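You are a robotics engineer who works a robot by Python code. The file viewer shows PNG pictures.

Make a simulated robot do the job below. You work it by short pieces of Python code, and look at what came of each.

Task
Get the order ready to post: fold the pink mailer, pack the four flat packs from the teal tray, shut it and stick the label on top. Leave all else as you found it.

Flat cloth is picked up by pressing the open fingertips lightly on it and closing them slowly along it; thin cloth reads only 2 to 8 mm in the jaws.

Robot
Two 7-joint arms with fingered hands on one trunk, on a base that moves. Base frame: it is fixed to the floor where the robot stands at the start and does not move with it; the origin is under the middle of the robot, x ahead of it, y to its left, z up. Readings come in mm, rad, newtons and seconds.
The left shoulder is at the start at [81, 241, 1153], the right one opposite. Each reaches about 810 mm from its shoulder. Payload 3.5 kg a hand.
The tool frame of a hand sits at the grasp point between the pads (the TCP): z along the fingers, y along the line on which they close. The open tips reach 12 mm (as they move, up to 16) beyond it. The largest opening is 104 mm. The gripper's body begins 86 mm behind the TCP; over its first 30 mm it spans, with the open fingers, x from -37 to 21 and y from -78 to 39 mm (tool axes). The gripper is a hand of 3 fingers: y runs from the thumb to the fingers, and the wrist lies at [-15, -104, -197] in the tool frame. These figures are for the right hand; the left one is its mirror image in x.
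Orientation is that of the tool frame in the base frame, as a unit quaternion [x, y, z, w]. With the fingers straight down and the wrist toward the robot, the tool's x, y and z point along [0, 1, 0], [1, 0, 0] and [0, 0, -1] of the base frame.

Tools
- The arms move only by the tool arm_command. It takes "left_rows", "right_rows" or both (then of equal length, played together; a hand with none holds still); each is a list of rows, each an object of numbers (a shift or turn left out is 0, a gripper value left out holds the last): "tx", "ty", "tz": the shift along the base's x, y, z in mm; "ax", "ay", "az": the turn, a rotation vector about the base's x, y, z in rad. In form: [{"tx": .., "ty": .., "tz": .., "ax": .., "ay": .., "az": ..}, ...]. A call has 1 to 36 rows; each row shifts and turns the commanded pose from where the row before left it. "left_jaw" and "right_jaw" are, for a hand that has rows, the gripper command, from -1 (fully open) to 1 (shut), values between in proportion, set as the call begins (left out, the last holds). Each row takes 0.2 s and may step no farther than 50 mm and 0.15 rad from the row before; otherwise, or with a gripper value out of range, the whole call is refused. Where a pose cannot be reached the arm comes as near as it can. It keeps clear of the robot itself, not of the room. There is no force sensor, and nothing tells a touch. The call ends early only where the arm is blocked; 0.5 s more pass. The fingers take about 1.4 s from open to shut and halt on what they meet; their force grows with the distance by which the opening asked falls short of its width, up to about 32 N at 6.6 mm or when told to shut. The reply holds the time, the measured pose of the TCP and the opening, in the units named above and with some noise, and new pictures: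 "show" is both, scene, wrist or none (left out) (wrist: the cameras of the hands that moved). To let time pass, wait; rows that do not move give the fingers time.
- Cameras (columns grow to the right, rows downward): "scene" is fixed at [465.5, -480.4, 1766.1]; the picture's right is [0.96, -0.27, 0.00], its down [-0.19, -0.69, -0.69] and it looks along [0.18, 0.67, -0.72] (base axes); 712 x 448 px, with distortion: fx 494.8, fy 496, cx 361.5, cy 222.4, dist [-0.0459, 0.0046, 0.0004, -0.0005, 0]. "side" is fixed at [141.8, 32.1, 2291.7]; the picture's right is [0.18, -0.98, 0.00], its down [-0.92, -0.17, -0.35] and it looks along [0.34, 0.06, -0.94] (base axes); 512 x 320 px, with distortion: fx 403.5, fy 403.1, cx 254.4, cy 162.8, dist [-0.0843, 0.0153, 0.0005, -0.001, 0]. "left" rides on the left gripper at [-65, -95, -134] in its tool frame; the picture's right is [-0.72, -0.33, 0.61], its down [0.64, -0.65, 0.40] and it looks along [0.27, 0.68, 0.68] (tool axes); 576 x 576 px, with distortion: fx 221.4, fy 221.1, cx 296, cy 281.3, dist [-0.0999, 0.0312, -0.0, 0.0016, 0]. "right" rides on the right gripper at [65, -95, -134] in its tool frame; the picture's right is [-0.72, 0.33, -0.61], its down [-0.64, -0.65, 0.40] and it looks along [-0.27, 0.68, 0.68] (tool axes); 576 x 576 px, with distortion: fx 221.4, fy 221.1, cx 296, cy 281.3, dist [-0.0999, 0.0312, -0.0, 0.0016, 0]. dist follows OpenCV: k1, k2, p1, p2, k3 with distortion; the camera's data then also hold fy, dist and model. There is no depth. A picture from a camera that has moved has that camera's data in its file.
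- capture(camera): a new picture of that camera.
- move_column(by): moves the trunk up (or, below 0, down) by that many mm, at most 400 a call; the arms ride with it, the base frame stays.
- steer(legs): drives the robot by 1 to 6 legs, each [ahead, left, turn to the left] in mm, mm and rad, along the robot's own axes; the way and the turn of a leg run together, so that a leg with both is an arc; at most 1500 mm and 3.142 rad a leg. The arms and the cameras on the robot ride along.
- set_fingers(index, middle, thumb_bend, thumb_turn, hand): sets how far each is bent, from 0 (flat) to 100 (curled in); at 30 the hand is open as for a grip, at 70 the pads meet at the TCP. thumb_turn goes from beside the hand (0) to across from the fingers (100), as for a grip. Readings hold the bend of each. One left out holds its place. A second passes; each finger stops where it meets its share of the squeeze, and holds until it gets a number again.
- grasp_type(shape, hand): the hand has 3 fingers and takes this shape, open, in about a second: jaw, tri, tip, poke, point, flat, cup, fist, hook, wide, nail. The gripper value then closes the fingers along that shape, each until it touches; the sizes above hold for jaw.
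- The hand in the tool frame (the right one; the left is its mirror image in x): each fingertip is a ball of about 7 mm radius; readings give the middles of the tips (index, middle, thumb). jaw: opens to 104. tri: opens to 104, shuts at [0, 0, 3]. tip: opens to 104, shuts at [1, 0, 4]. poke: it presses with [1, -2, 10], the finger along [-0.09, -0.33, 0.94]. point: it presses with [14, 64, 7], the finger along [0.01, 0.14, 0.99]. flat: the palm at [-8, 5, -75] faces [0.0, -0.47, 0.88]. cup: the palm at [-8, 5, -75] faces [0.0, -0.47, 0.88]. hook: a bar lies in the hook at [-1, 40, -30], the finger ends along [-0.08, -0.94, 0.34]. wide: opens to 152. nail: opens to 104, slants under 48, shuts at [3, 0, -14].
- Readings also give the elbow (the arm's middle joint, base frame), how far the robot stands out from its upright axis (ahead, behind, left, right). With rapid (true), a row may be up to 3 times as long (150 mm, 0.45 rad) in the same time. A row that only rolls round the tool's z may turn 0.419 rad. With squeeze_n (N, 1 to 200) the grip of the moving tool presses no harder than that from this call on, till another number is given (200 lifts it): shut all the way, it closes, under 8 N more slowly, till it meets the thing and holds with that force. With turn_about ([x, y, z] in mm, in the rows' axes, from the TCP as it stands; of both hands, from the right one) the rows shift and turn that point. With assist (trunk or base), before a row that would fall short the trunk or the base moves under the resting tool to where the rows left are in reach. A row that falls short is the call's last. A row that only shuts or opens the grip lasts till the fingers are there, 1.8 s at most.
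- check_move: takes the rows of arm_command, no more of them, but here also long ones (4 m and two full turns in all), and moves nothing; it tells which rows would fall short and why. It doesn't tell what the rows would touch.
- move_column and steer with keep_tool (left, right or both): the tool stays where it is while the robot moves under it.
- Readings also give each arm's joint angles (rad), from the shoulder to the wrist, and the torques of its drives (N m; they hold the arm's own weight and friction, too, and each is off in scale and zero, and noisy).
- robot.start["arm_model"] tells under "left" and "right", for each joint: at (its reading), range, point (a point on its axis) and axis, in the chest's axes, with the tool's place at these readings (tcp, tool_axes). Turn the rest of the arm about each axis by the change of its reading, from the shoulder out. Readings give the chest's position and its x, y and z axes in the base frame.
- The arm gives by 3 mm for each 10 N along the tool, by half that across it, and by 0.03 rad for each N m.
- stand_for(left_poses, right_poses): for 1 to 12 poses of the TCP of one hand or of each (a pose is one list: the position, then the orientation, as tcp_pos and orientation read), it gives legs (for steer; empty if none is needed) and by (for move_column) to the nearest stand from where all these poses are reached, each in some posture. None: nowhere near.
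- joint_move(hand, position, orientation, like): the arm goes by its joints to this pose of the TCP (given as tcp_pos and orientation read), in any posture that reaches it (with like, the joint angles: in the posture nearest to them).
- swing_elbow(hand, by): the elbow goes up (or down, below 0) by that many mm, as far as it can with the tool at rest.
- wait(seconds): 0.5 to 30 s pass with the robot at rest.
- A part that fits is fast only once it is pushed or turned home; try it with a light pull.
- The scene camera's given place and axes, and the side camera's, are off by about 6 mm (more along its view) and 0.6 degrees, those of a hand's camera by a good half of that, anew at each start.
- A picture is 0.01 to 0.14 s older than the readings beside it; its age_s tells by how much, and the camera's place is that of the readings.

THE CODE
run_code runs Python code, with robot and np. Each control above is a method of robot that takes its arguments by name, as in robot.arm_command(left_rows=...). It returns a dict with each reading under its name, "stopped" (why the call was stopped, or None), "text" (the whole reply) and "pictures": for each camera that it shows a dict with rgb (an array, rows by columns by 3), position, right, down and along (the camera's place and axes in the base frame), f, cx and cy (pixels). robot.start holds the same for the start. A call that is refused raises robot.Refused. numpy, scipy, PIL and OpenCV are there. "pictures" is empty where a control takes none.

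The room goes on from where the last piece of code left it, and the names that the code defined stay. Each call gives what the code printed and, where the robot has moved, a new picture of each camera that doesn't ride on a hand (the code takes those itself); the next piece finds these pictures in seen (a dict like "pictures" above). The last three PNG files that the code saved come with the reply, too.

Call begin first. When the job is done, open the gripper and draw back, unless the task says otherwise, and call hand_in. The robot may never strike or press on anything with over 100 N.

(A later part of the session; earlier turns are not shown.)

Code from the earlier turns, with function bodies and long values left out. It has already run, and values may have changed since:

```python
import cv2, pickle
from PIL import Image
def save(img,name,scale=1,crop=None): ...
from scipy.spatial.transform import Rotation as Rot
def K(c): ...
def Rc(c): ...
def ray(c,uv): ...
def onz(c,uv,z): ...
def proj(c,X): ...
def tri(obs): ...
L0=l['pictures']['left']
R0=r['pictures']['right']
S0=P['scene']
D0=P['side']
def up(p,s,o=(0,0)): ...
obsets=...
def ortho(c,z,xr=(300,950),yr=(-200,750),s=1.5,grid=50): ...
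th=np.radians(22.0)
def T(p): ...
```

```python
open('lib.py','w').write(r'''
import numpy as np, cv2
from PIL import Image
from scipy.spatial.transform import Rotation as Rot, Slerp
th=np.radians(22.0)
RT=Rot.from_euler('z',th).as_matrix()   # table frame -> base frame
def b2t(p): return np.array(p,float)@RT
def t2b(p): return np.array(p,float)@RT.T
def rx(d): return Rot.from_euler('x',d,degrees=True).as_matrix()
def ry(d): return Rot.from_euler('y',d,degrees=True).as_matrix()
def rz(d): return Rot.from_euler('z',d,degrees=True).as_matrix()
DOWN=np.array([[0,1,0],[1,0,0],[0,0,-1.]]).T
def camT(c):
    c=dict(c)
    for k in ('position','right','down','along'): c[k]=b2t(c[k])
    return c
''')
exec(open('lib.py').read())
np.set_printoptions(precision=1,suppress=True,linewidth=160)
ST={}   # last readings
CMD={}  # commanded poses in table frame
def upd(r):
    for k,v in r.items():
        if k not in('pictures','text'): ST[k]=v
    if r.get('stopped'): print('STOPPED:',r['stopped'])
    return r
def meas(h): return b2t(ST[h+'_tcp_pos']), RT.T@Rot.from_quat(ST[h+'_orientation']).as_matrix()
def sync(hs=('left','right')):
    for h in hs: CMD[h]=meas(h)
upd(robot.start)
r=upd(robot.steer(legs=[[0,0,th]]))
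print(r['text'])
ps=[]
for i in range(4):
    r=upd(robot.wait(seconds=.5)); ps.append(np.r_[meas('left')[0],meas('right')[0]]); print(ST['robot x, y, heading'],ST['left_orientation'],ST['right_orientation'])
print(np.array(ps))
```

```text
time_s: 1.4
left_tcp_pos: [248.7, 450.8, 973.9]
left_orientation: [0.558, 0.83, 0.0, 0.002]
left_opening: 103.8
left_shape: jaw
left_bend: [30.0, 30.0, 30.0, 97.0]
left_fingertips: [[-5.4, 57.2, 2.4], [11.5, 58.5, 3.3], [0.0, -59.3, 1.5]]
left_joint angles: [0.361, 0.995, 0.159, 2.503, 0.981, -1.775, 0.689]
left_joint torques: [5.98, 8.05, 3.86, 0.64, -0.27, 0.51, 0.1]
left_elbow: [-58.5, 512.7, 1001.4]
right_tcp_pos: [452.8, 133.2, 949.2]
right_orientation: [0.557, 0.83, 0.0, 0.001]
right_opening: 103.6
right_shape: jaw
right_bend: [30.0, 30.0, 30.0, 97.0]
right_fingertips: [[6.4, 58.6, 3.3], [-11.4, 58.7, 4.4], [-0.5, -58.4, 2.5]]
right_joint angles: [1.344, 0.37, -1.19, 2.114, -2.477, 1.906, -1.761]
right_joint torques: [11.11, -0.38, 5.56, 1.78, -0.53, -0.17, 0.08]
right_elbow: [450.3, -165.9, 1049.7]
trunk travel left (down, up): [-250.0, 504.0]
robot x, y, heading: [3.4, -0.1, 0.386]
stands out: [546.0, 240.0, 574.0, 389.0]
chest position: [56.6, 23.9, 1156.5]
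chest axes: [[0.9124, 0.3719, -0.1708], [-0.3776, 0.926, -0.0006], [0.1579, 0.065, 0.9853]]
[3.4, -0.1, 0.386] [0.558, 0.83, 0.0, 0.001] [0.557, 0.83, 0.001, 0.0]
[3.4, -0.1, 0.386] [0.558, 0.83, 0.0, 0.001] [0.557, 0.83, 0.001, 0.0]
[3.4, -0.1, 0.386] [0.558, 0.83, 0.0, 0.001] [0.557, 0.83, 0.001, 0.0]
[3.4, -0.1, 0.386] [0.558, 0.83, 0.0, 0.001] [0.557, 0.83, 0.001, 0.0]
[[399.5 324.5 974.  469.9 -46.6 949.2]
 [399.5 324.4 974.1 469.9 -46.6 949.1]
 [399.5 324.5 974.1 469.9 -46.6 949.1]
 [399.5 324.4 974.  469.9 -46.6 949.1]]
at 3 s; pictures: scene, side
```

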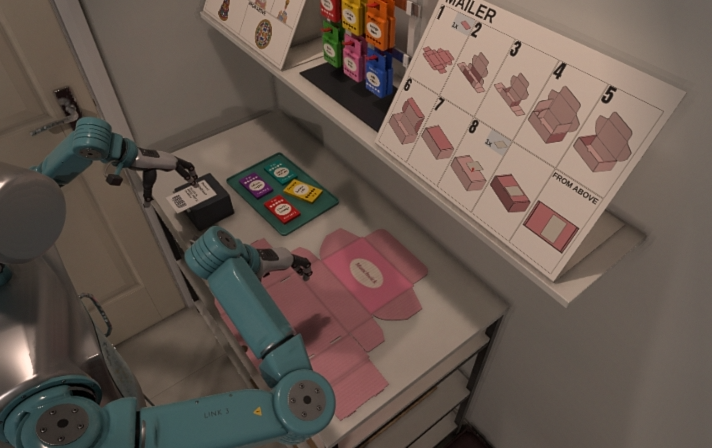

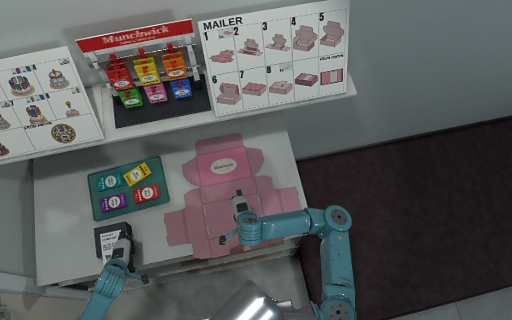

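```python
open('lib2.py','w').write(r'''
def path_rows(h,wps,step=25,astep=.12,start=None):
    p,R=start if start is not None else CMD[h]
    out=[]
    for (p1,R1) in wps:
        p1=p if p1 is None else np.array(p1,float); R1=R if R1 is None else R1
        rv=Rot.from_matrix(R1@R.T).as_rotvec()
        n=int(max(1,np.ceil(np.linalg.norm(p1-p)/step-1e-9),np.ceil(np.linalg.norm(rv)/astep-1e-9)))
        for i in range(1,n+1): out.append((p+(p1-p)*i/n,Rot.from_rotvec(rv*i/n).as_matrix()@R))
        p,R=p1,R1
    return out
def to_rows(start,poses):
    p,R=start; rows=[]
    for p1,R1 in poses:
        d=t2b(p1-p); a=t2b(Rot.from_matrix(R1@R.T).as_rotvec())
        rows.append(dict(tx=float(d[0]),ty=float(d[1]),tz=float(d[2]),ax=float(a[0]),ay=float(a[1]),az=float(a[2]))); p,R=p1,R1
    return rows
def err(h):
    p,R=meas(h); return p-CMD[h][0], np.degrees(Rot.from_matrix(R@CMD[h][1].T).as_rotvec())
def play(left=None,right=None,verbose=True,**kw):
    seq={h:list(s) for h,s in (('left',left),('right',right)) if s is not None}
    n=max(len(s) for s in seq.values())
    for h,s in seq.items():
        if not s: s.append(CMD[h])
        s+= [s[-1]]*(n-len(s))
    for i in range(0,n,36):
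        a={h+'_rows':to_rows(CMD[h],s[i:i+36]) for h,s in seq.items()}
        r=upd(robot.arm_command(**a,**kw))
        for h,s in seq.items(): CMD[h]=s[i:i+36][-1]
        if r['stopped']:
            for h in seq: print(h,'err',*err(h))
            print(r['text'][:600])
            sync(list(seq)); raise RuntimeError('stopped: '+str(r['stopped']))
    if verbose:
        for h in seq: print(h,meas(h)[0],'err',*err(h),'open',ST[h+'_opening'],'q',np.array2string(np.array(ST[h+'_joint angles']),precision=2))
    return r
def resample(s,start,n):
    if len(s)==n: return s
    allp=[start]+s; t=np.arange(len(allp)); tn=np.linspace(0,len(s),n+1)[1:]
    Pp=np.array([a[0] for a in allp]); sl=Slerp(t,Rot.from_matrix([a[1] for a in allp]))
    return [(np.array([np.interp(u,t,Pp[:,k]) for k in range(3)]),sl(u).as_matrix()) for u in tn]
def mv(h,p=None,R=None,step=25,astep=.12,**kw):
    if 'jaw' in kw: kw[h+'_jaw']=kw.pop('jaw')
    return play(**{h:path_rows(h,[(p,R)],step,astep)},**kw)
def mvs(h,wps,step=25,astep=.12,**kw):
    if 'jaw' in kw: kw[h+'_jaw']=kw.pop('jaw')
    return play(**{h:path_rows(h,wps,step,astep)},**kw)
def rel(h,d,**kw): return mv(h,CMD[h][0]+np.array(d,float),None,**kw)
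def mv2(L,Rr,step=25,astep=.12,**kw):
    a=path_rows('left',L,step,astep); b=path_rows('right',Rr,step,astep); n=max(len(a),len(b))
    return play(left=resample(a,CMD['left'],n),right=resample(b,CMD['right'],n),**kw)
def jaw(h,v,**kw):
    return play(**{h:[CMD[h]]},**{h+'_jaw':float(v)},**kw)
def chk(h,wps,step=100,astep=.4,start=None):
    s=path_rows(h,wps,step,astep)
    r=robot.check_move(**{h+'_rows':to_rows(CMD[h],s)}); print(h,r['text']); return r
SHOTS=[]
def cap(name):
    c=camT(robot.capture(camera=name)['pictures'][name]); c['name']=name
    if name in('left','right'): c['tool']=meas(name)
    SHOTS.append(c); c['id']=len(SHOTS)-1
    return c
def tips(h):
    p,R=meas(h); return p+np.array(ST[h+'_fingertips'])@R.T
def bright(img,g=1.35): return np.clip(img.astype(float)*g,0,255).astype(np.uint8)
# ---- arm model
AM=robot.start['arm_model']
def fk(h,q,full=False):
    m=AM[h]; R=np.eye(3); t=np.zeros(3); pts=[];axs=[]
    for i in range(7):
        a=np.array(m['axis'][i]); a=a/np.linalg.norm(a); p=np.array(m['point'][i])
        pts.append(R@p+t); axs.append(R@a)
        Ri=Rot.from_rotvec(a*(q[i]-m['at'][i])).as_matrix()
        t=t+R@(p-Ri@p); R=R@Ri
    C=RT.T@np.array(ST['chest axes']).T; c0=b2t(ST['chest position'])
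    P_=C@(R@np.array(m['tcp'])+t)+c0; Rt=C@R@np.array(m['tool_axes']).T
    if full: return P_,Rt,np.array(pts)@C.T+c0,np.array(axs)@C.T
    return P_,Rt
def ik(h,p,R,q0=None,it=60,marg=.03):
    q=np.array(ST[h+'_joint angles'] if q0 is None else q0,float); rg=np.array(AM[h]['range']); lo=rg[:,0]+marg; hi=rg[:,1]-marg
    for k in range(it):
        P_,Rt,pts,axs=fk(h,q,True)
        e=np.r_[(p-P_)/300,Rot.from_matrix(R@Rt.T).as_rotvec()]
        if np.linalg.norm(e)<1e-3: break
        J=np.r_[np.cross(axs,P_-pts).T/300,axs.T]
        act=np.ones(7,bool)
        for _ in range(3):
            Ja=J*act; dq=Ja.T@np.linalg.solve(Ja@Ja.T+1e-3*np.eye(6),e)
            bad=((q>=hi-1e-6)&(dq>0))|((q<=lo+1e-6)&(dq<0))
            if not (bad&act).any(): break
            act&=~bad
        dq*=min(1,.4/max(1e-9,np.abs(dq).max())); q=np.clip(q+dq,lo,hi)
    return q,np.linalg.norm(e)
''')
exec(open('lib2.py').read())
sync()
for h in('left','right'): print(fk(h,ST[h+'_joint angles'],True)[2],fk(h,ST[h+'_joint angles'])[0],meas(h)[0])
c1=cap('left');c2=cap('right')
save(bright(c1['rgb']),'l.png',1.6);save(bright(c2['rgb']),'r.png',1.6)
Image.fromarray(ortho(c2,790,(330,930),(-330,330),2)).save('a.png')
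```

```text
[[  80.1  173.5 1152.9]
 [  79.9  240.5 1152.9]
 [  89.1  316.6 1104.7]
 [ 137.6  496.5 1001.3]
 [ 204.1  457.3 1054.5]
 [ 295.2  339.4 1171.2]
 [ 328.4  339.5 1127.3]] [399.9 324.6 974.1] [399.5 324.4 974. ]
[[  81.3 -173.5 1152.9]
 [  81.6 -240.5 1152.9]
 [ 159.4 -273.1 1120.1]
 [ 353.9 -324.4 1049.9]
 [ 376.7 -237.7 1077.1]
 [ 365.9  -62.1 1146.9]
 [ 399.   -62.  1103. ]] [470.4 -46.6 949.7] [469.9 -46.6 949.1]
at 3 s; pictures: l.png, r.png, a.png
```

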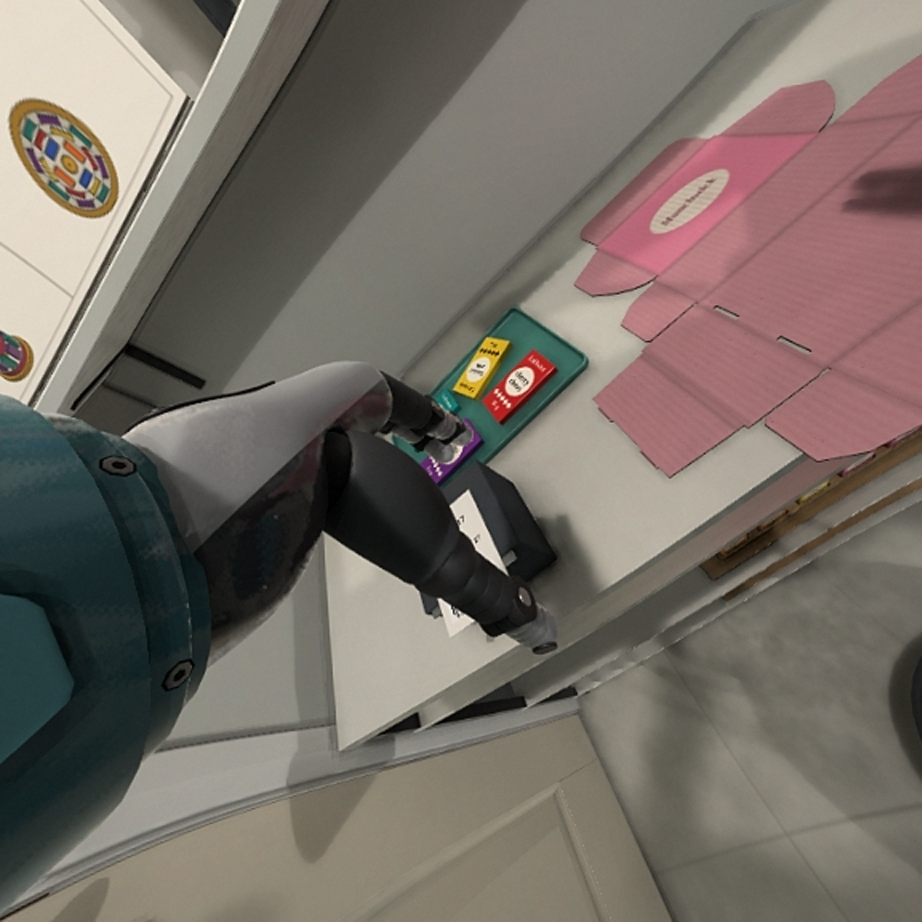

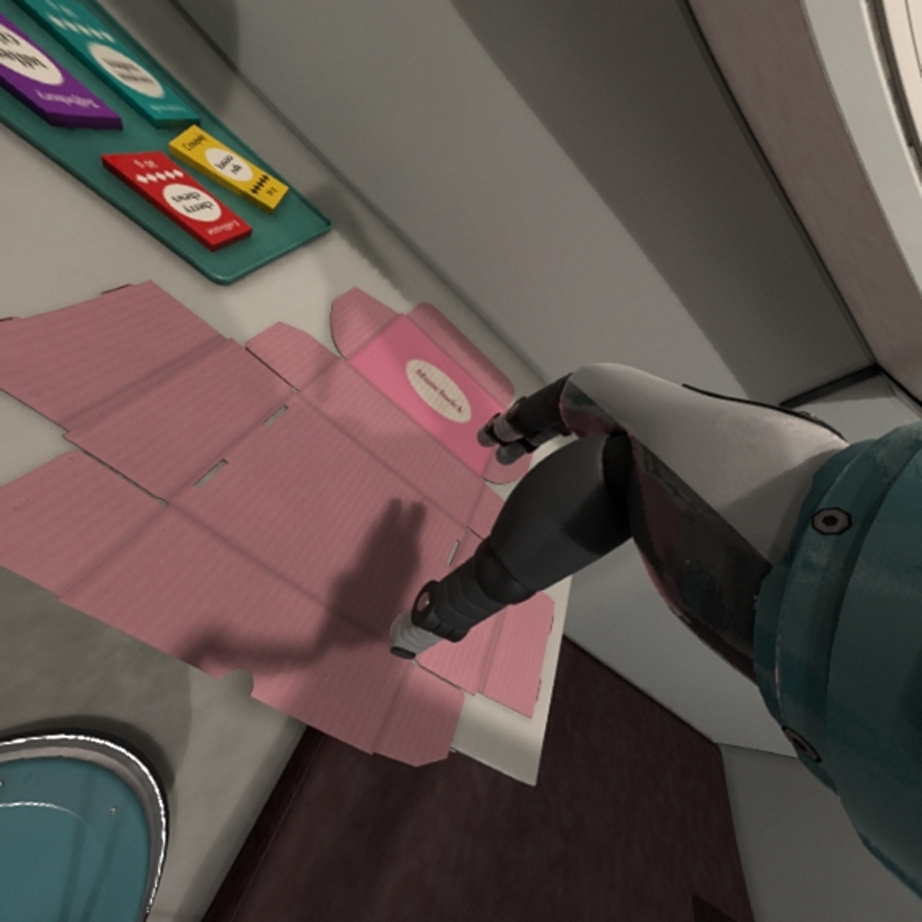

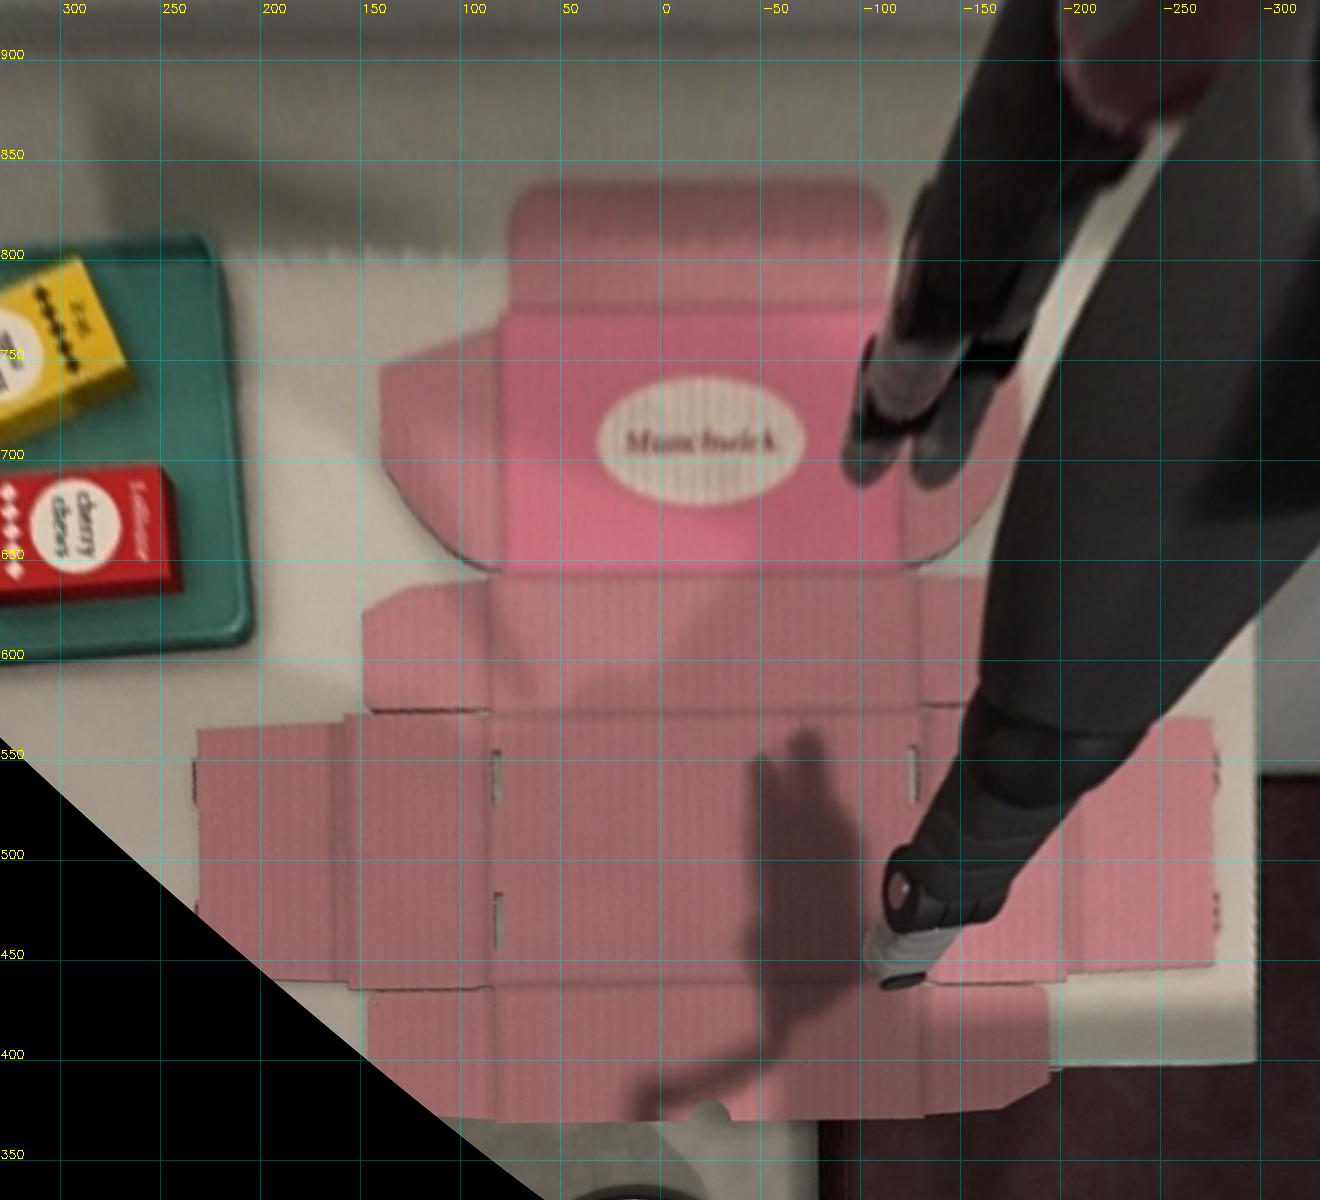

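```python
def ori(yaw=0,pitch=0,roll=0):
    # pitch>0: fingers tilt forward (away from wrist side); roll about horizontal forward axis
    return rz(yaw)@rx(roll)@ry(-pitch)@DOWN
cal={'left':[c1],'right':[c2]}
for p,R in [((470,-190,900),ori(0)),((520,-150,900),ori(45)),((560,-120,920),ori(85)),((560,-200,900),ori(30,-15)),((620,-120,900),ori(10,10))]:
    print(ik('right',np.array(p,float),R))
    mv('right',p,R); upd(robot.wait(seconds=.5)); cal['right'].append(cap('right'))
ims=[bright(c['rgb']) for c in cal['right']]
save(np.vstack([np.hstack(ims[:3]),np.hstack(ims[3:])]),'a.png',1)
```

```text
(array([ 1.2,  0.9, -1.1,  2.3, -2.5,  1.6, -1.9]), np.float64(0.0001774618111048437))
right [ 470.2 -189.7  900.7] err [0.2 0.3 0.7] [-0.  -0.  -0.1] open 103.6 q [ 1.29  0.93 -1.27  2.29 -2.44  1.51 -1.85]
(array([ 1.4,  0.9, -1.3,  1.9, -1.9,  1. , -2.9]), np.float64(0.00012084362162115328))
right [ 521.7 -149.3  900.3] err [1.7 0.7 0.3] [-0.1 -0.1  0.2] open 103.6 q [ 1.38  0.88 -1.29  1.93 -1.95  1.02 -2.88]
(array([ 2.1,  0.4, -2.5,  1.5, -2.8, -0.6, -1.9]), np.float64(0.2725731462945479))
right [ 527.7 -145.6  903.1] err [-32.3 -25.6 -16.9] [  0.1  -0.1 -33. ] open 103.6 q [ 1.84  0.85 -1.85  1.85 -1.65  0.71 -3.01]
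(array([ 1.9,  0.7, -1.9,  1.6, -1.6,  1. , -2.8]), np.float64(1.756969109744558e-05))
right [ 527.7 -224.9  884.4] err [-32.3 -24.9 -15.6] [ -7.7  -4.5 -32.3] open 103.6 q [ 1.89  0.76 -1.93  1.87 -2.01  1.26 -1.91]
(array([ 1.8,  0.6, -1.9,  1.7, -2.4,  0.9, -1.8]), np.float64(2.3644717334831976e-05))
right [ 588.5 -143.4  886.3] err [-31.5 -23.4 -13.7] [  5.8   1.  -32.5] open 103.6 q [ 1.76  0.54 -1.88  1.83 -2.45  1.39 -1.2 ]
at 15 s; pictures: scene, side, a.png
```

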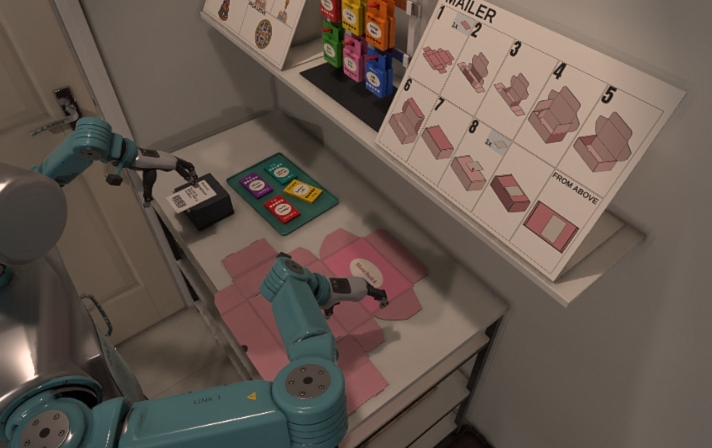

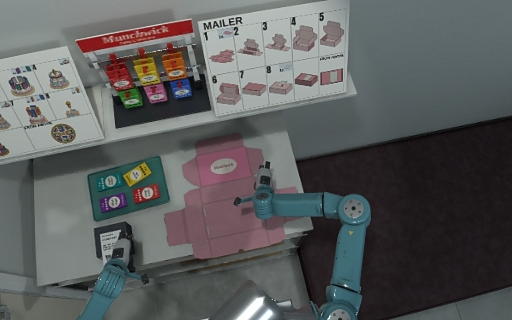

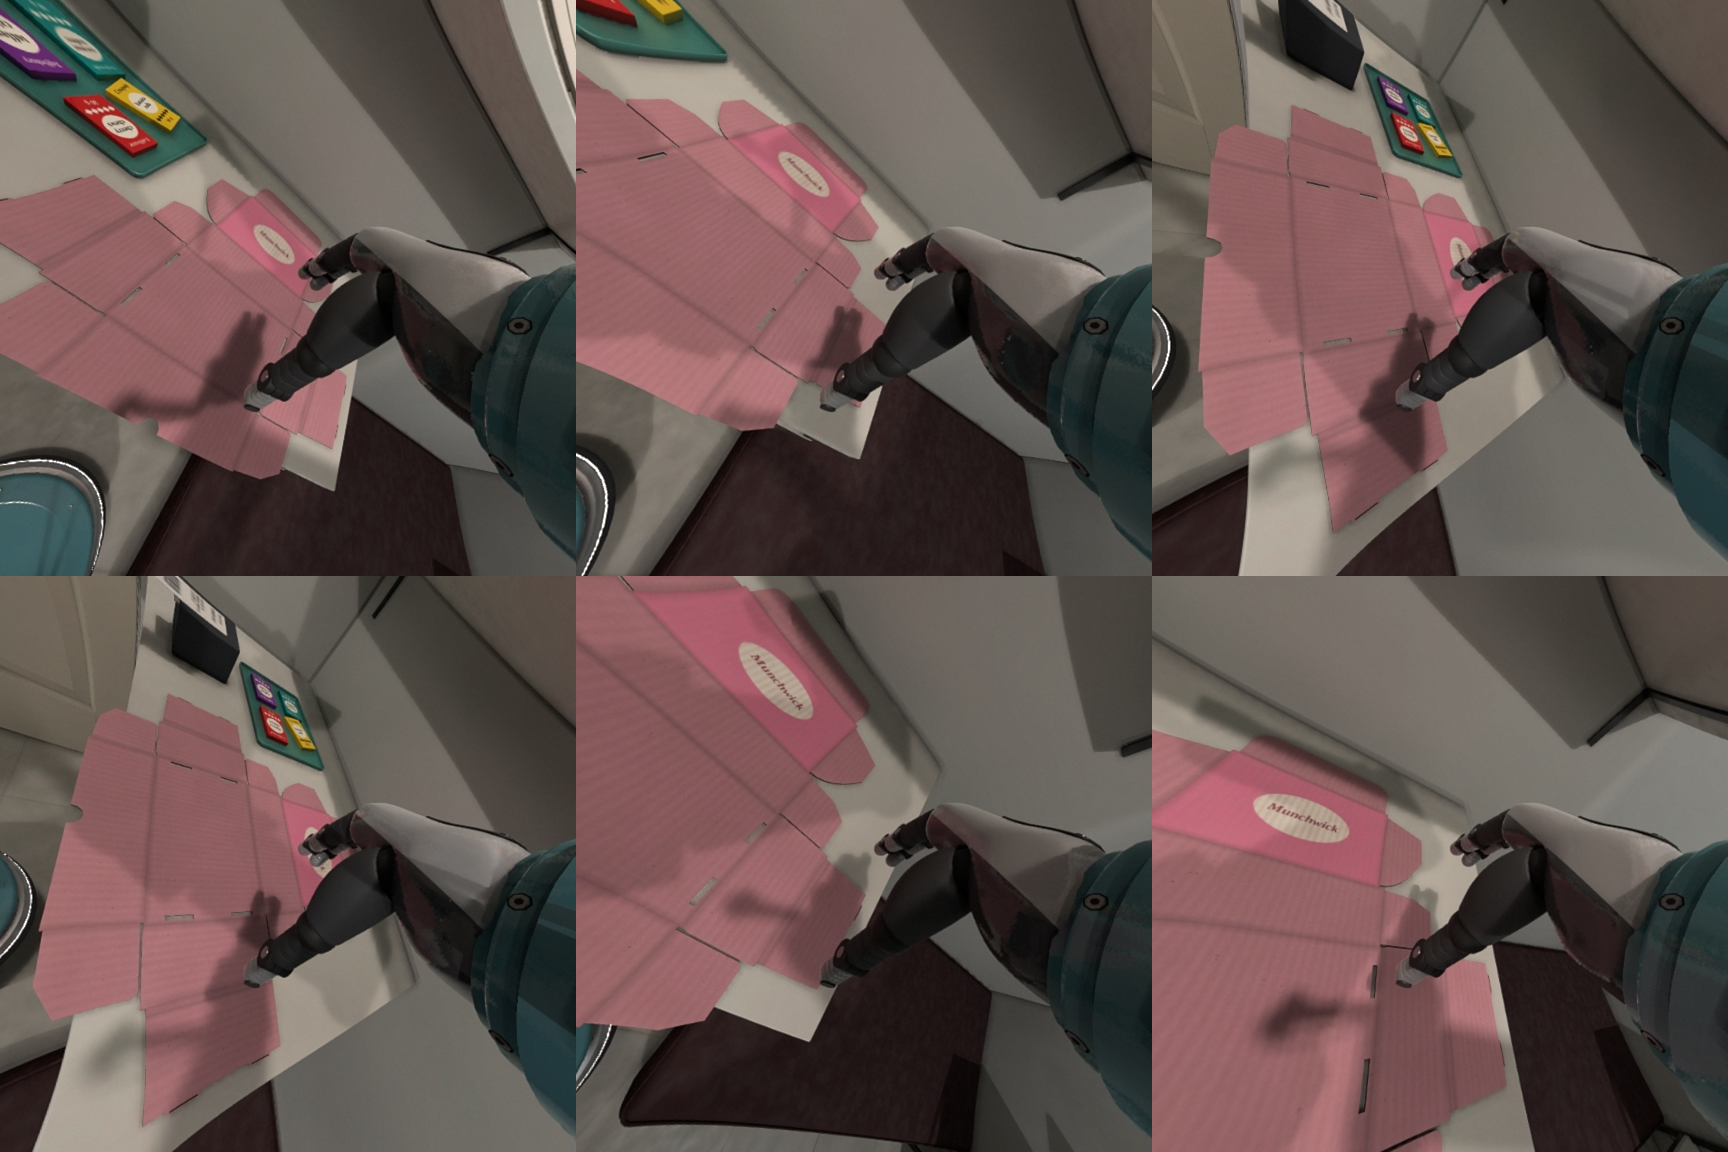

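```python
src=open('lib2.py').read()
src=src.replace("""        if r['stopped']:
            for h in seq:""","""        short=('short' in r['text']) or any(np.linalg.norm(err(h)[0])>TOL[0] or np.linalg.norm(err(h)[1])>TOL[1] for h in seq)
        if r['stopped'] or short:
            for h in seq:""").replace("print(r['text'][:600])","print([l for l in r['text'].split('\\n') if not l.startswith(('left_','right_','chest','stands','robot x','trunk travel'))])")
src="TOL=[10,6]\n"+src.replace("SHOTS=[]","SHOTS=globals().get('SHOTS',[])")
src+=r'''
def ori(yaw=0,pitch=0,roll=0):
    return rz(yaw)@rx(roll)@ry(-pitch)@DOWN
def jmove(h,p,R,like=None):
    kw=dict(hand=h,position=[float(v) for v in t2b(p)],orientation=[float(v) for v in Rot.from_matrix(RT@R).as_quat()])
    if like is not None: kw['like']=[float(v) for v in like]
    r=upd(robot.joint_move(**kw)); CMD[h]=(np.array(p,float),R); print(h,'err',*err(h),ST[h+'_joint angles']); return r
'''
open('lib2.py','w').write(src); exec(src)
sync(['right'])
mv('right',(470,-250,980),ori(20))
q=np.array(ST['right_joint angles']); q2=q.copy(); q2[4]+=np.pi; q2[5]*=-1; q2[6]+=np.pi
print(q2, fk('right',q2)[0])
print([fk('right',q+(q2-q)*t)[0] for t in np.linspace(0,1,7)])
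```

```text
right [ 469.  -251.   978.8] err [-1.  -1.  -1.2] [-0.1  0.2 -0.2] open 103.6 q [ 2.13  1.24 -1.91  2.25 -1.9   1.02 -2.36]
[ 2.1  1.2 -1.9  2.3  1.2 -1.   0.8] [ 468.  -249.8  979. ]
[array([ 468.1, -249.9,  978.9]), array([ 425.7, -132.2, 1036.3]), array([ 447.7,  -90.4, 1139.9]), array([ 519.2, -128.1, 1192.2]), array([ 572.8, -196.4, 1150.7]), array([ 555.3, -242.7, 1055.8]), array([ 468. , -249.8,  979. ])]
at 17 s; pictures: scene, side
```

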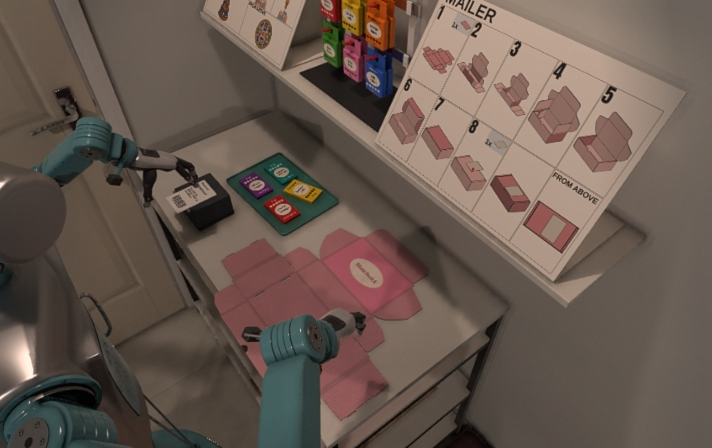

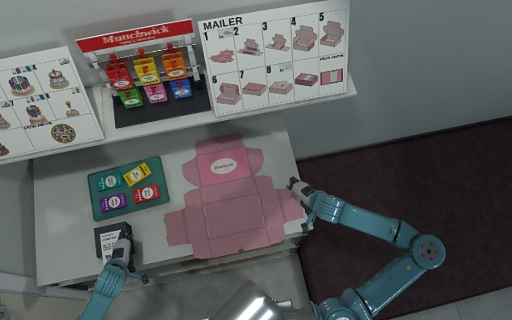

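```python
q3,e=ik('right',np.array([470,-250,980.]),ori(20),q0=[1.3,1.0,-1.2,2.2,1.1,-1.2,1.0]); print(q3,e)
try:
    jmove('right',(470,-250,980),ori(20),q3)
except robot.Refused as ex: print(ex)
print(ST['right_elbow'],ST['chest position'])
```

```text
[ 1.4  1.2 -1.1  2.2  1.2 -1.2  0.7] 5.329735915037079e-06
right err [1.  0.4 0.7] [-0.1  0.2 -0.2] [1.426, 1.225, -1.108, 2.253, 1.192, -1.257, 0.688]
[382.5, -399.5, 1127.7] [56.9, 23.8, 1153.7]
at 21 s; pictures: scene, side
```

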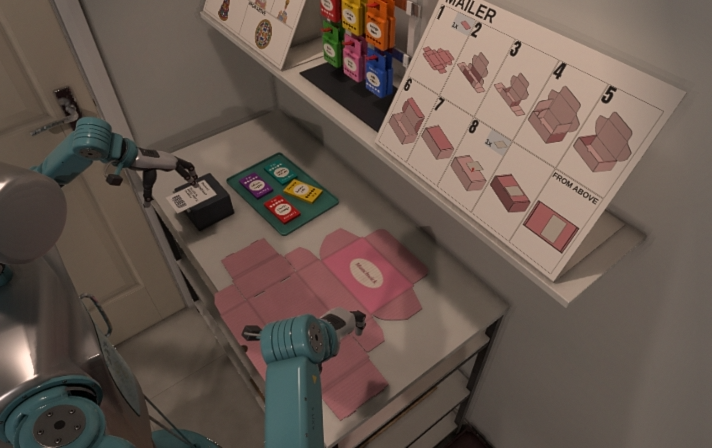

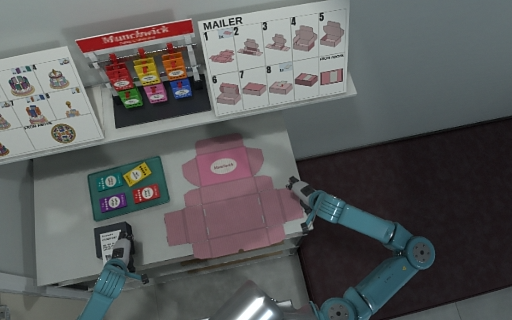

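```python
for p,R in [((560,-120,900),ori(88)),((600,-60,880),ori(70,-10))]:
    mv('right',p,R); upd(robot.wait(seconds=.5)); cal['right'].append(cap('right'))
mv('right',(500,-300,930),ori(60))
cal['right'].append(cap('right'))
for p,R in [((470,140,920),ori(0)),((470,0,900),ori(0)),((520,100,900),ori(-45)),((560,70,900),ori(-88)),((560,150,900),ori(-30,-15)),((620,70,900),ori(-10,10)),((600,10,880),ori(-70,-10))]:
    mv('left',p,R); upd(robot.wait(seconds=.5)); cal['left'].append(cap('left'))
ims=[bright(c['rgb']) for c in cal['left'][1:]+cal['right'][-3:-1]]
save(np.vstack([np.hstack(ims[:3]),np.hstack(ims[3:6]),np.hstack(ims[6:9])]),'a.png',1)
```

```text
right [ 561.  -120.4  900.9] err [ 1.  -0.4  0.9] [-0.1  0.1  0. ] open 103.6 q [ 1.39  0.56 -1.15  1.32  1.72 -1.28 -0.9 ]
right [599.3 -60.9 879.2] err [-0.7 -0.9 -0.8] [-0.3  0.2  0.2] open 103.6 q [ 1.49  0.3  -1.31  1.1   1.49 -1.21 -0.49]
right [ 500.4 -300.5  929.4] err [ 0.4 -0.5 -0.6] [-0.1 -0.1 -0. ] open 103.6 q [ 1.27  1.21 -1.07  1.78  1.76 -1.11 -0.58]
left [469.5 138.8 919.7] err [-0.5 -1.2 -0.3] [0.1 0.1 0.2] open 103.8 q [ 0.95  0.54 -0.82  2.26  0.49 -1.9   1.03]
left [470.7   0.7 900.4] err [0.7 0.7 0.4] [0.1 0.1 0.2] open 103.8 q [ 1.09  0.17 -1.12  1.97  0.34 -1.93  1.23]
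left [519.5 100.3 900.1] err [-0.5  0.3  0.1] [ 0.1 -0.1 -0.3] open 103.8 q [ 1.12  0.63 -0.95  1.9   0.99 -1.29  0.24]
left [560.9  69.9 899. ] err [ 0.9 -0.1 -1. ] [-0.2 -0.1  0. ] open 103.8 q [ 1.29  0.38 -0.95  1.28  1.5  -1.38 -0.82]
left [560.1 149.  900.3] err [ 0.1 -1.   0.3] [-0.2 -0.4  0.1] open 103.8 q [ 1.31  0.56 -1.04  1.59  1.06 -1.48  0.34]
left [618.9  69.6 899.7] err [-1.1 -0.4 -0.3] [0.2 0.1 0.2] open 103.8 q [ 1.21  0.4  -1.1   1.66  0.46 -1.3   0.91]
left [599.    9.8 881.5] err [-1.  -0.2  1.5] [-0.2 -0.   0. ] open 103.8 q [ 1.42  0.12 -1.13  0.99  1.3  -1.28 -0.48]
at 46 s; pictures: scene, side, a.png
```

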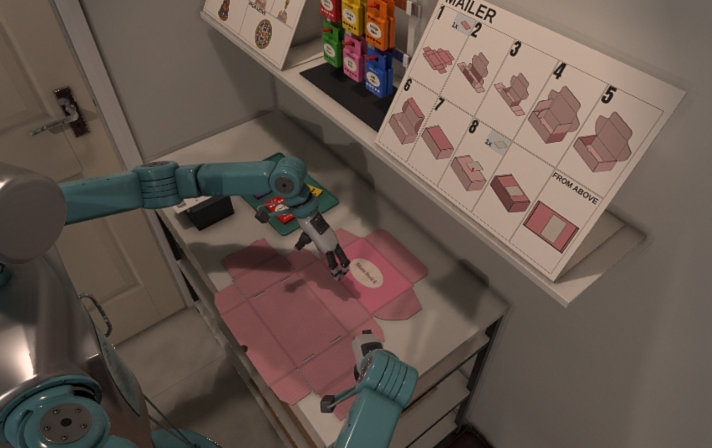

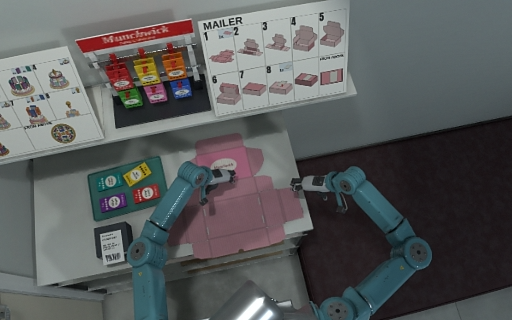

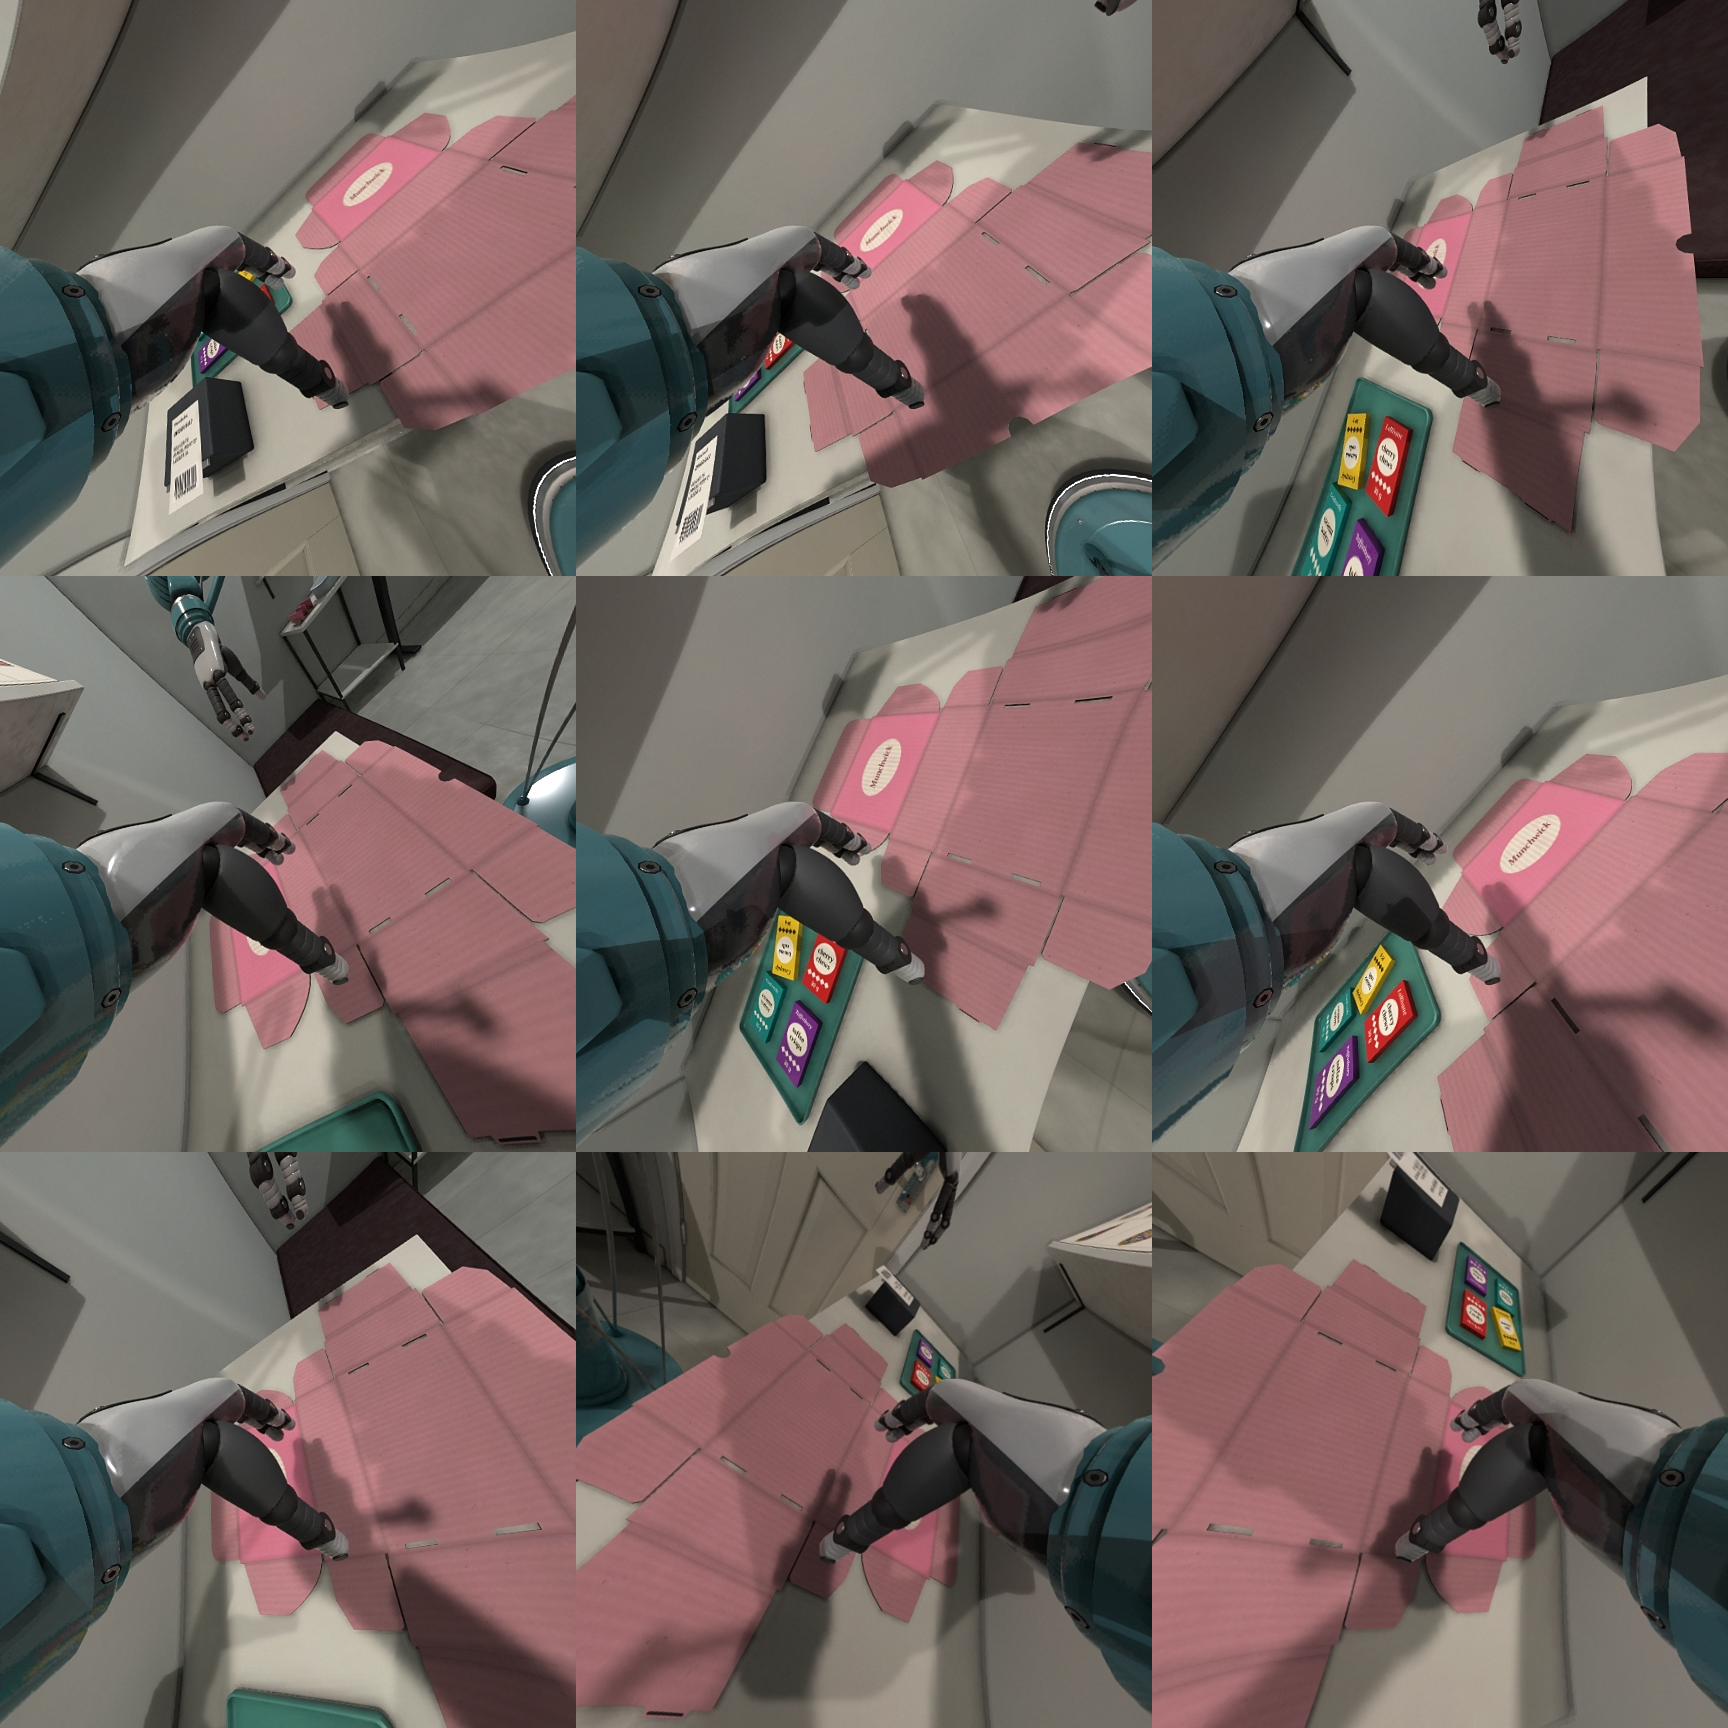

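```python
from scipy.optimize import least_squares
from scipy.ndimage import map_coordinates, gaussian_filter
def pk(c):
    a=c['rgb'].astype(np.float32); return (a[...,0]-a[...,1])/(a[...,0]+a[...,1]+10)
HM={}
m=np.ones((576,576),np.uint8)
cv2.fillPoly(m,[np.array([(0,235),(70,255),(150,228),(230,215),(305,255),(305,295),(275,305),(360,385),(355,418),(320,415),(205,330),(135,400),(125,470),(0,576)])],0); HM['left']=m
m=np.ones((576,576),np.uint8)
cv2.fillPoly(m,[np.array([(576,255),(520,262),(440,230),(360,215),(288,260),(295,298),(315,302),(232,385),(238,420),(270,418),(385,335),(462,400),(465,475),(576,576)])],0); HM['right']=m
def corr(c,x):
    c=dict(c); R=Rc(c)
    c['position']=c['position']+np.array(x[:3])@R
    R2=Rot.from_rotvec(np.array(x[3:6])/200).as_matrix()@R
    c['right'],c['down'],c['along']=R2
    return c
def fproj(c,W):
    C=(W-c['position'])@Rc(c).T
    xn=C[:,0]/C[:,2];yn=C[:,1]/C[:,2];r2=xn**2+yn**2
    k1,k2,p1,p2,k3=c['dist']; f=1+k1*r2+k2*r2**2
    u=(xn*f+2*p1*xn*yn+p2*(r2+2*xn**2))*c['f']+c['cx']; v=(yn*f+p1*(r2+2*yn**2)+2*p2*xn*yn)*c['fy']+c['cy']
    u[C[:,2]<=0]=-1000
    return np.c_[u,v]
views=cal['left']+cal['right']
xs=np.arange(405,850,1.5);ys=np.arange(-285,200,1.5)
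GX,GY=np.meshgrid(xs,ys,indexing='ij')
def vis(c,W,mg=8):
    uv=fproj(c,W); ok=(uv>mg).all(1)&(uv<575-mg).all(1)
    i=np.clip(uv,0,575).astype(int); return ok&(HM[c['name']][i[:,1],i[:,0]]>0)
W=np.c_[GX.ravel(),GY.ravel(),np.full(GX.size,790.)]
for c in views:
    p=pk(c); v=vis(c,W); uv=fproj(c,W); s=map_coordinates(p,[uv[v,1],uv[v,0]],order=1)
    base=v&(W[:,0]>450)&(W[:,0]<630)&(W[:,1]>-115)&(W[:,1]<70); hi=np.median(s[base[v]]); lo=np.median(s[s<hi*.4])
    c['pk']=np.clip((p-lo)/(hi-lo),-.2,2.2)
def sample(x,W,sig):
    W=W.copy();W[:,2]=790+x[12]; out=[]
    for c in views:
        cc=corr(c,x[:6] if c['name']=='left' else x[6:12]); uv=fproj(cc,W)
        out.append(map_coordinates(c['pk%g'%sig],[uv[:,1],uv[:,0]],order=1))
    return np.array(out)
x=np.zeros(13)
for sig in (2.5,1.0):
    for c in views: c['pk%g'%sig]=gaussian_filter(c['pk'],sig)
    V=np.array([vis(c,W) for c in views]); S=sample(x,W,sig); Mn=(S*V).sum(0)/np.maximum(V.sum(0),1)
    g=np.hypot(*np.gradient(Mn.reshape(GX.shape))).ravel(); sel=(g>.04)&(V.sum(0)>2)
    Ws=W[sel];Vs=V[:,sel]
    def res(x):
        S=sample(x,Ws,sig); M=(S*Vs).sum(0)/Vs.sum(0); return np.r_[(S-M)[Vs],x[:12]*.3]
    r0=res(x); o=least_squares(res,x,loss='soft_l1',f_scale=.15,diff_step=None,jac='2-point',x_scale=1.0); x=o.x
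    print(sig,sel.sum(),r0.std(),o.fun.std(),np.round(x,2).tolist())
XC=x.copy()
```

```text
2.5 13412 0.1298793203618746 0.0899021792870738 [-0.63, 0.0, -5.49, 0.0, 1.27, 0.5, 0.56, -0.0, -4.11, -0.03, -1.49, -0.19, -0.83]
1.0 12831 0.12472443921760525 0.11112612941611401 [-2.55, 0.0, -5.15, 0.84, 0.27, 0.77, 2.82, -0.06, -3.58, 0.19, 0.0, -0.07, -2.36]
at 46 s; pictures: none, as the robot has not moved
```

```python
def numjac(f,h=.1):
    def J(x):
        return np.array([(f(x+h*e)-f(x-h*e))/(2*h) for e in np.eye(len(x))]).T
    return J
x=np.zeros(13)
for sig in (2.5,1.0):
    V=np.array([vis(c,W) for c in views]); S=sample(x,W,sig); Mn=(S*V).sum(0)/np.maximum(V.sum(0),1)
    g=np.hypot(*np.gradient(Mn.reshape(GX.shape))).ravel(); sel=(g>.04)&(V.sum(0)>2)
    Ws=W[sel];Vs=V[:,sel]
    def res(x):
        S=sample(x,Ws,sig); M=(S*Vs).sum(0)/Vs.sum(0); return np.r_[(S-M)[Vs],x[:12]*.3]
    r0=res(x); o=least_squares(res,x,jac=numjac(res),loss='soft_l1',f_scale=.15,max_nfev=15); x=o.x
    print(sig,sel.sum(),r0.std(),o.fun.std(),np.round(x,2).tolist())
XC=x.copy()
def cc_(c): return corr(c,XC[:6] if c['name']=='left' else XC[6:12])
def mosaic(vs,z,xr,yr,s,grid=50):
    xs=np.arange(xr[1],xr[0],-1/s); ys=np.arange(yr[1],yr[0],-1/s); Y,X=np.meshgrid(ys,xs)
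    W=np.stack([X,Y,np.full_like(X,z)],-1).reshape(-1,3); acc=np.zeros(X.shape+(3,)); ws=np.zeros(X.shape)
    for c in vs:
        uv=fproj(c,W).reshape(X.shape+(2,)).astype(np.float32); v=vis(c,W).reshape(X.shape)
        d=np.linalg.norm(W-c['position'],axis=1).reshape(X.shape); w=v*(200/d)**6
        acc+=cv2.remap(c['rgb'],uv[...,0],uv[...,1],cv2.INTER_CUBIC)*w[...,None]; ws+=w
    im=bright(acc/np.maximum(ws,1e-9)[...,None],1.4); ov=im.copy()
    for x in range(int(np.ceil(xr[0]/grid)*grid),int(xr[1])+1,grid):
        r_=int(round((xr[1]-x)*s)); cv2.line(ov,(0,r_),(im.shape[1],r_),(0,255,255),1); [cv2.putText(i_,str(x),(0,r_-2),0,.4,(0,0,255),1) for i_ in(im,ov)]
    for y in range(int(np.ceil(yr[0]/grid)*grid),int(yr[1])+1,grid):
        c_=int(round((yr[1]-y)*s)); cv2.line(ov,(c_,0),(c_,im.shape[0]),(0,255,255),1); [cv2.putText(i_,str(y),(c_+2,12),0,.4,(0,0,255),1) for i_ in(im,ov)]
    return cv2.addWeighted(im,.8,ov,.2,0)
Image.fromarray(mosaic([cc_(c) for c in views],790+XC[12],(350,860),(-320,260),3)).save('a.png')
```

```text
2.5 13412 0.1298793203618746 0.08407925815667817 [0.04, 2.27, -3.64, 0.57, 1.18, 1.05, 0.11, 1.67, -1.99, -0.12, -0.75, -0.25, -6.89]
1.0 12573 0.12845739497598677 0.11049133793906485 [-1.73, 0.26, -4.14, 1.16, 0.1, 0.83, 2.18, -0.2, -2.52, 0.68, 0.29, 0.02, -4.3]
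at 46 s; pictures: a.png
```

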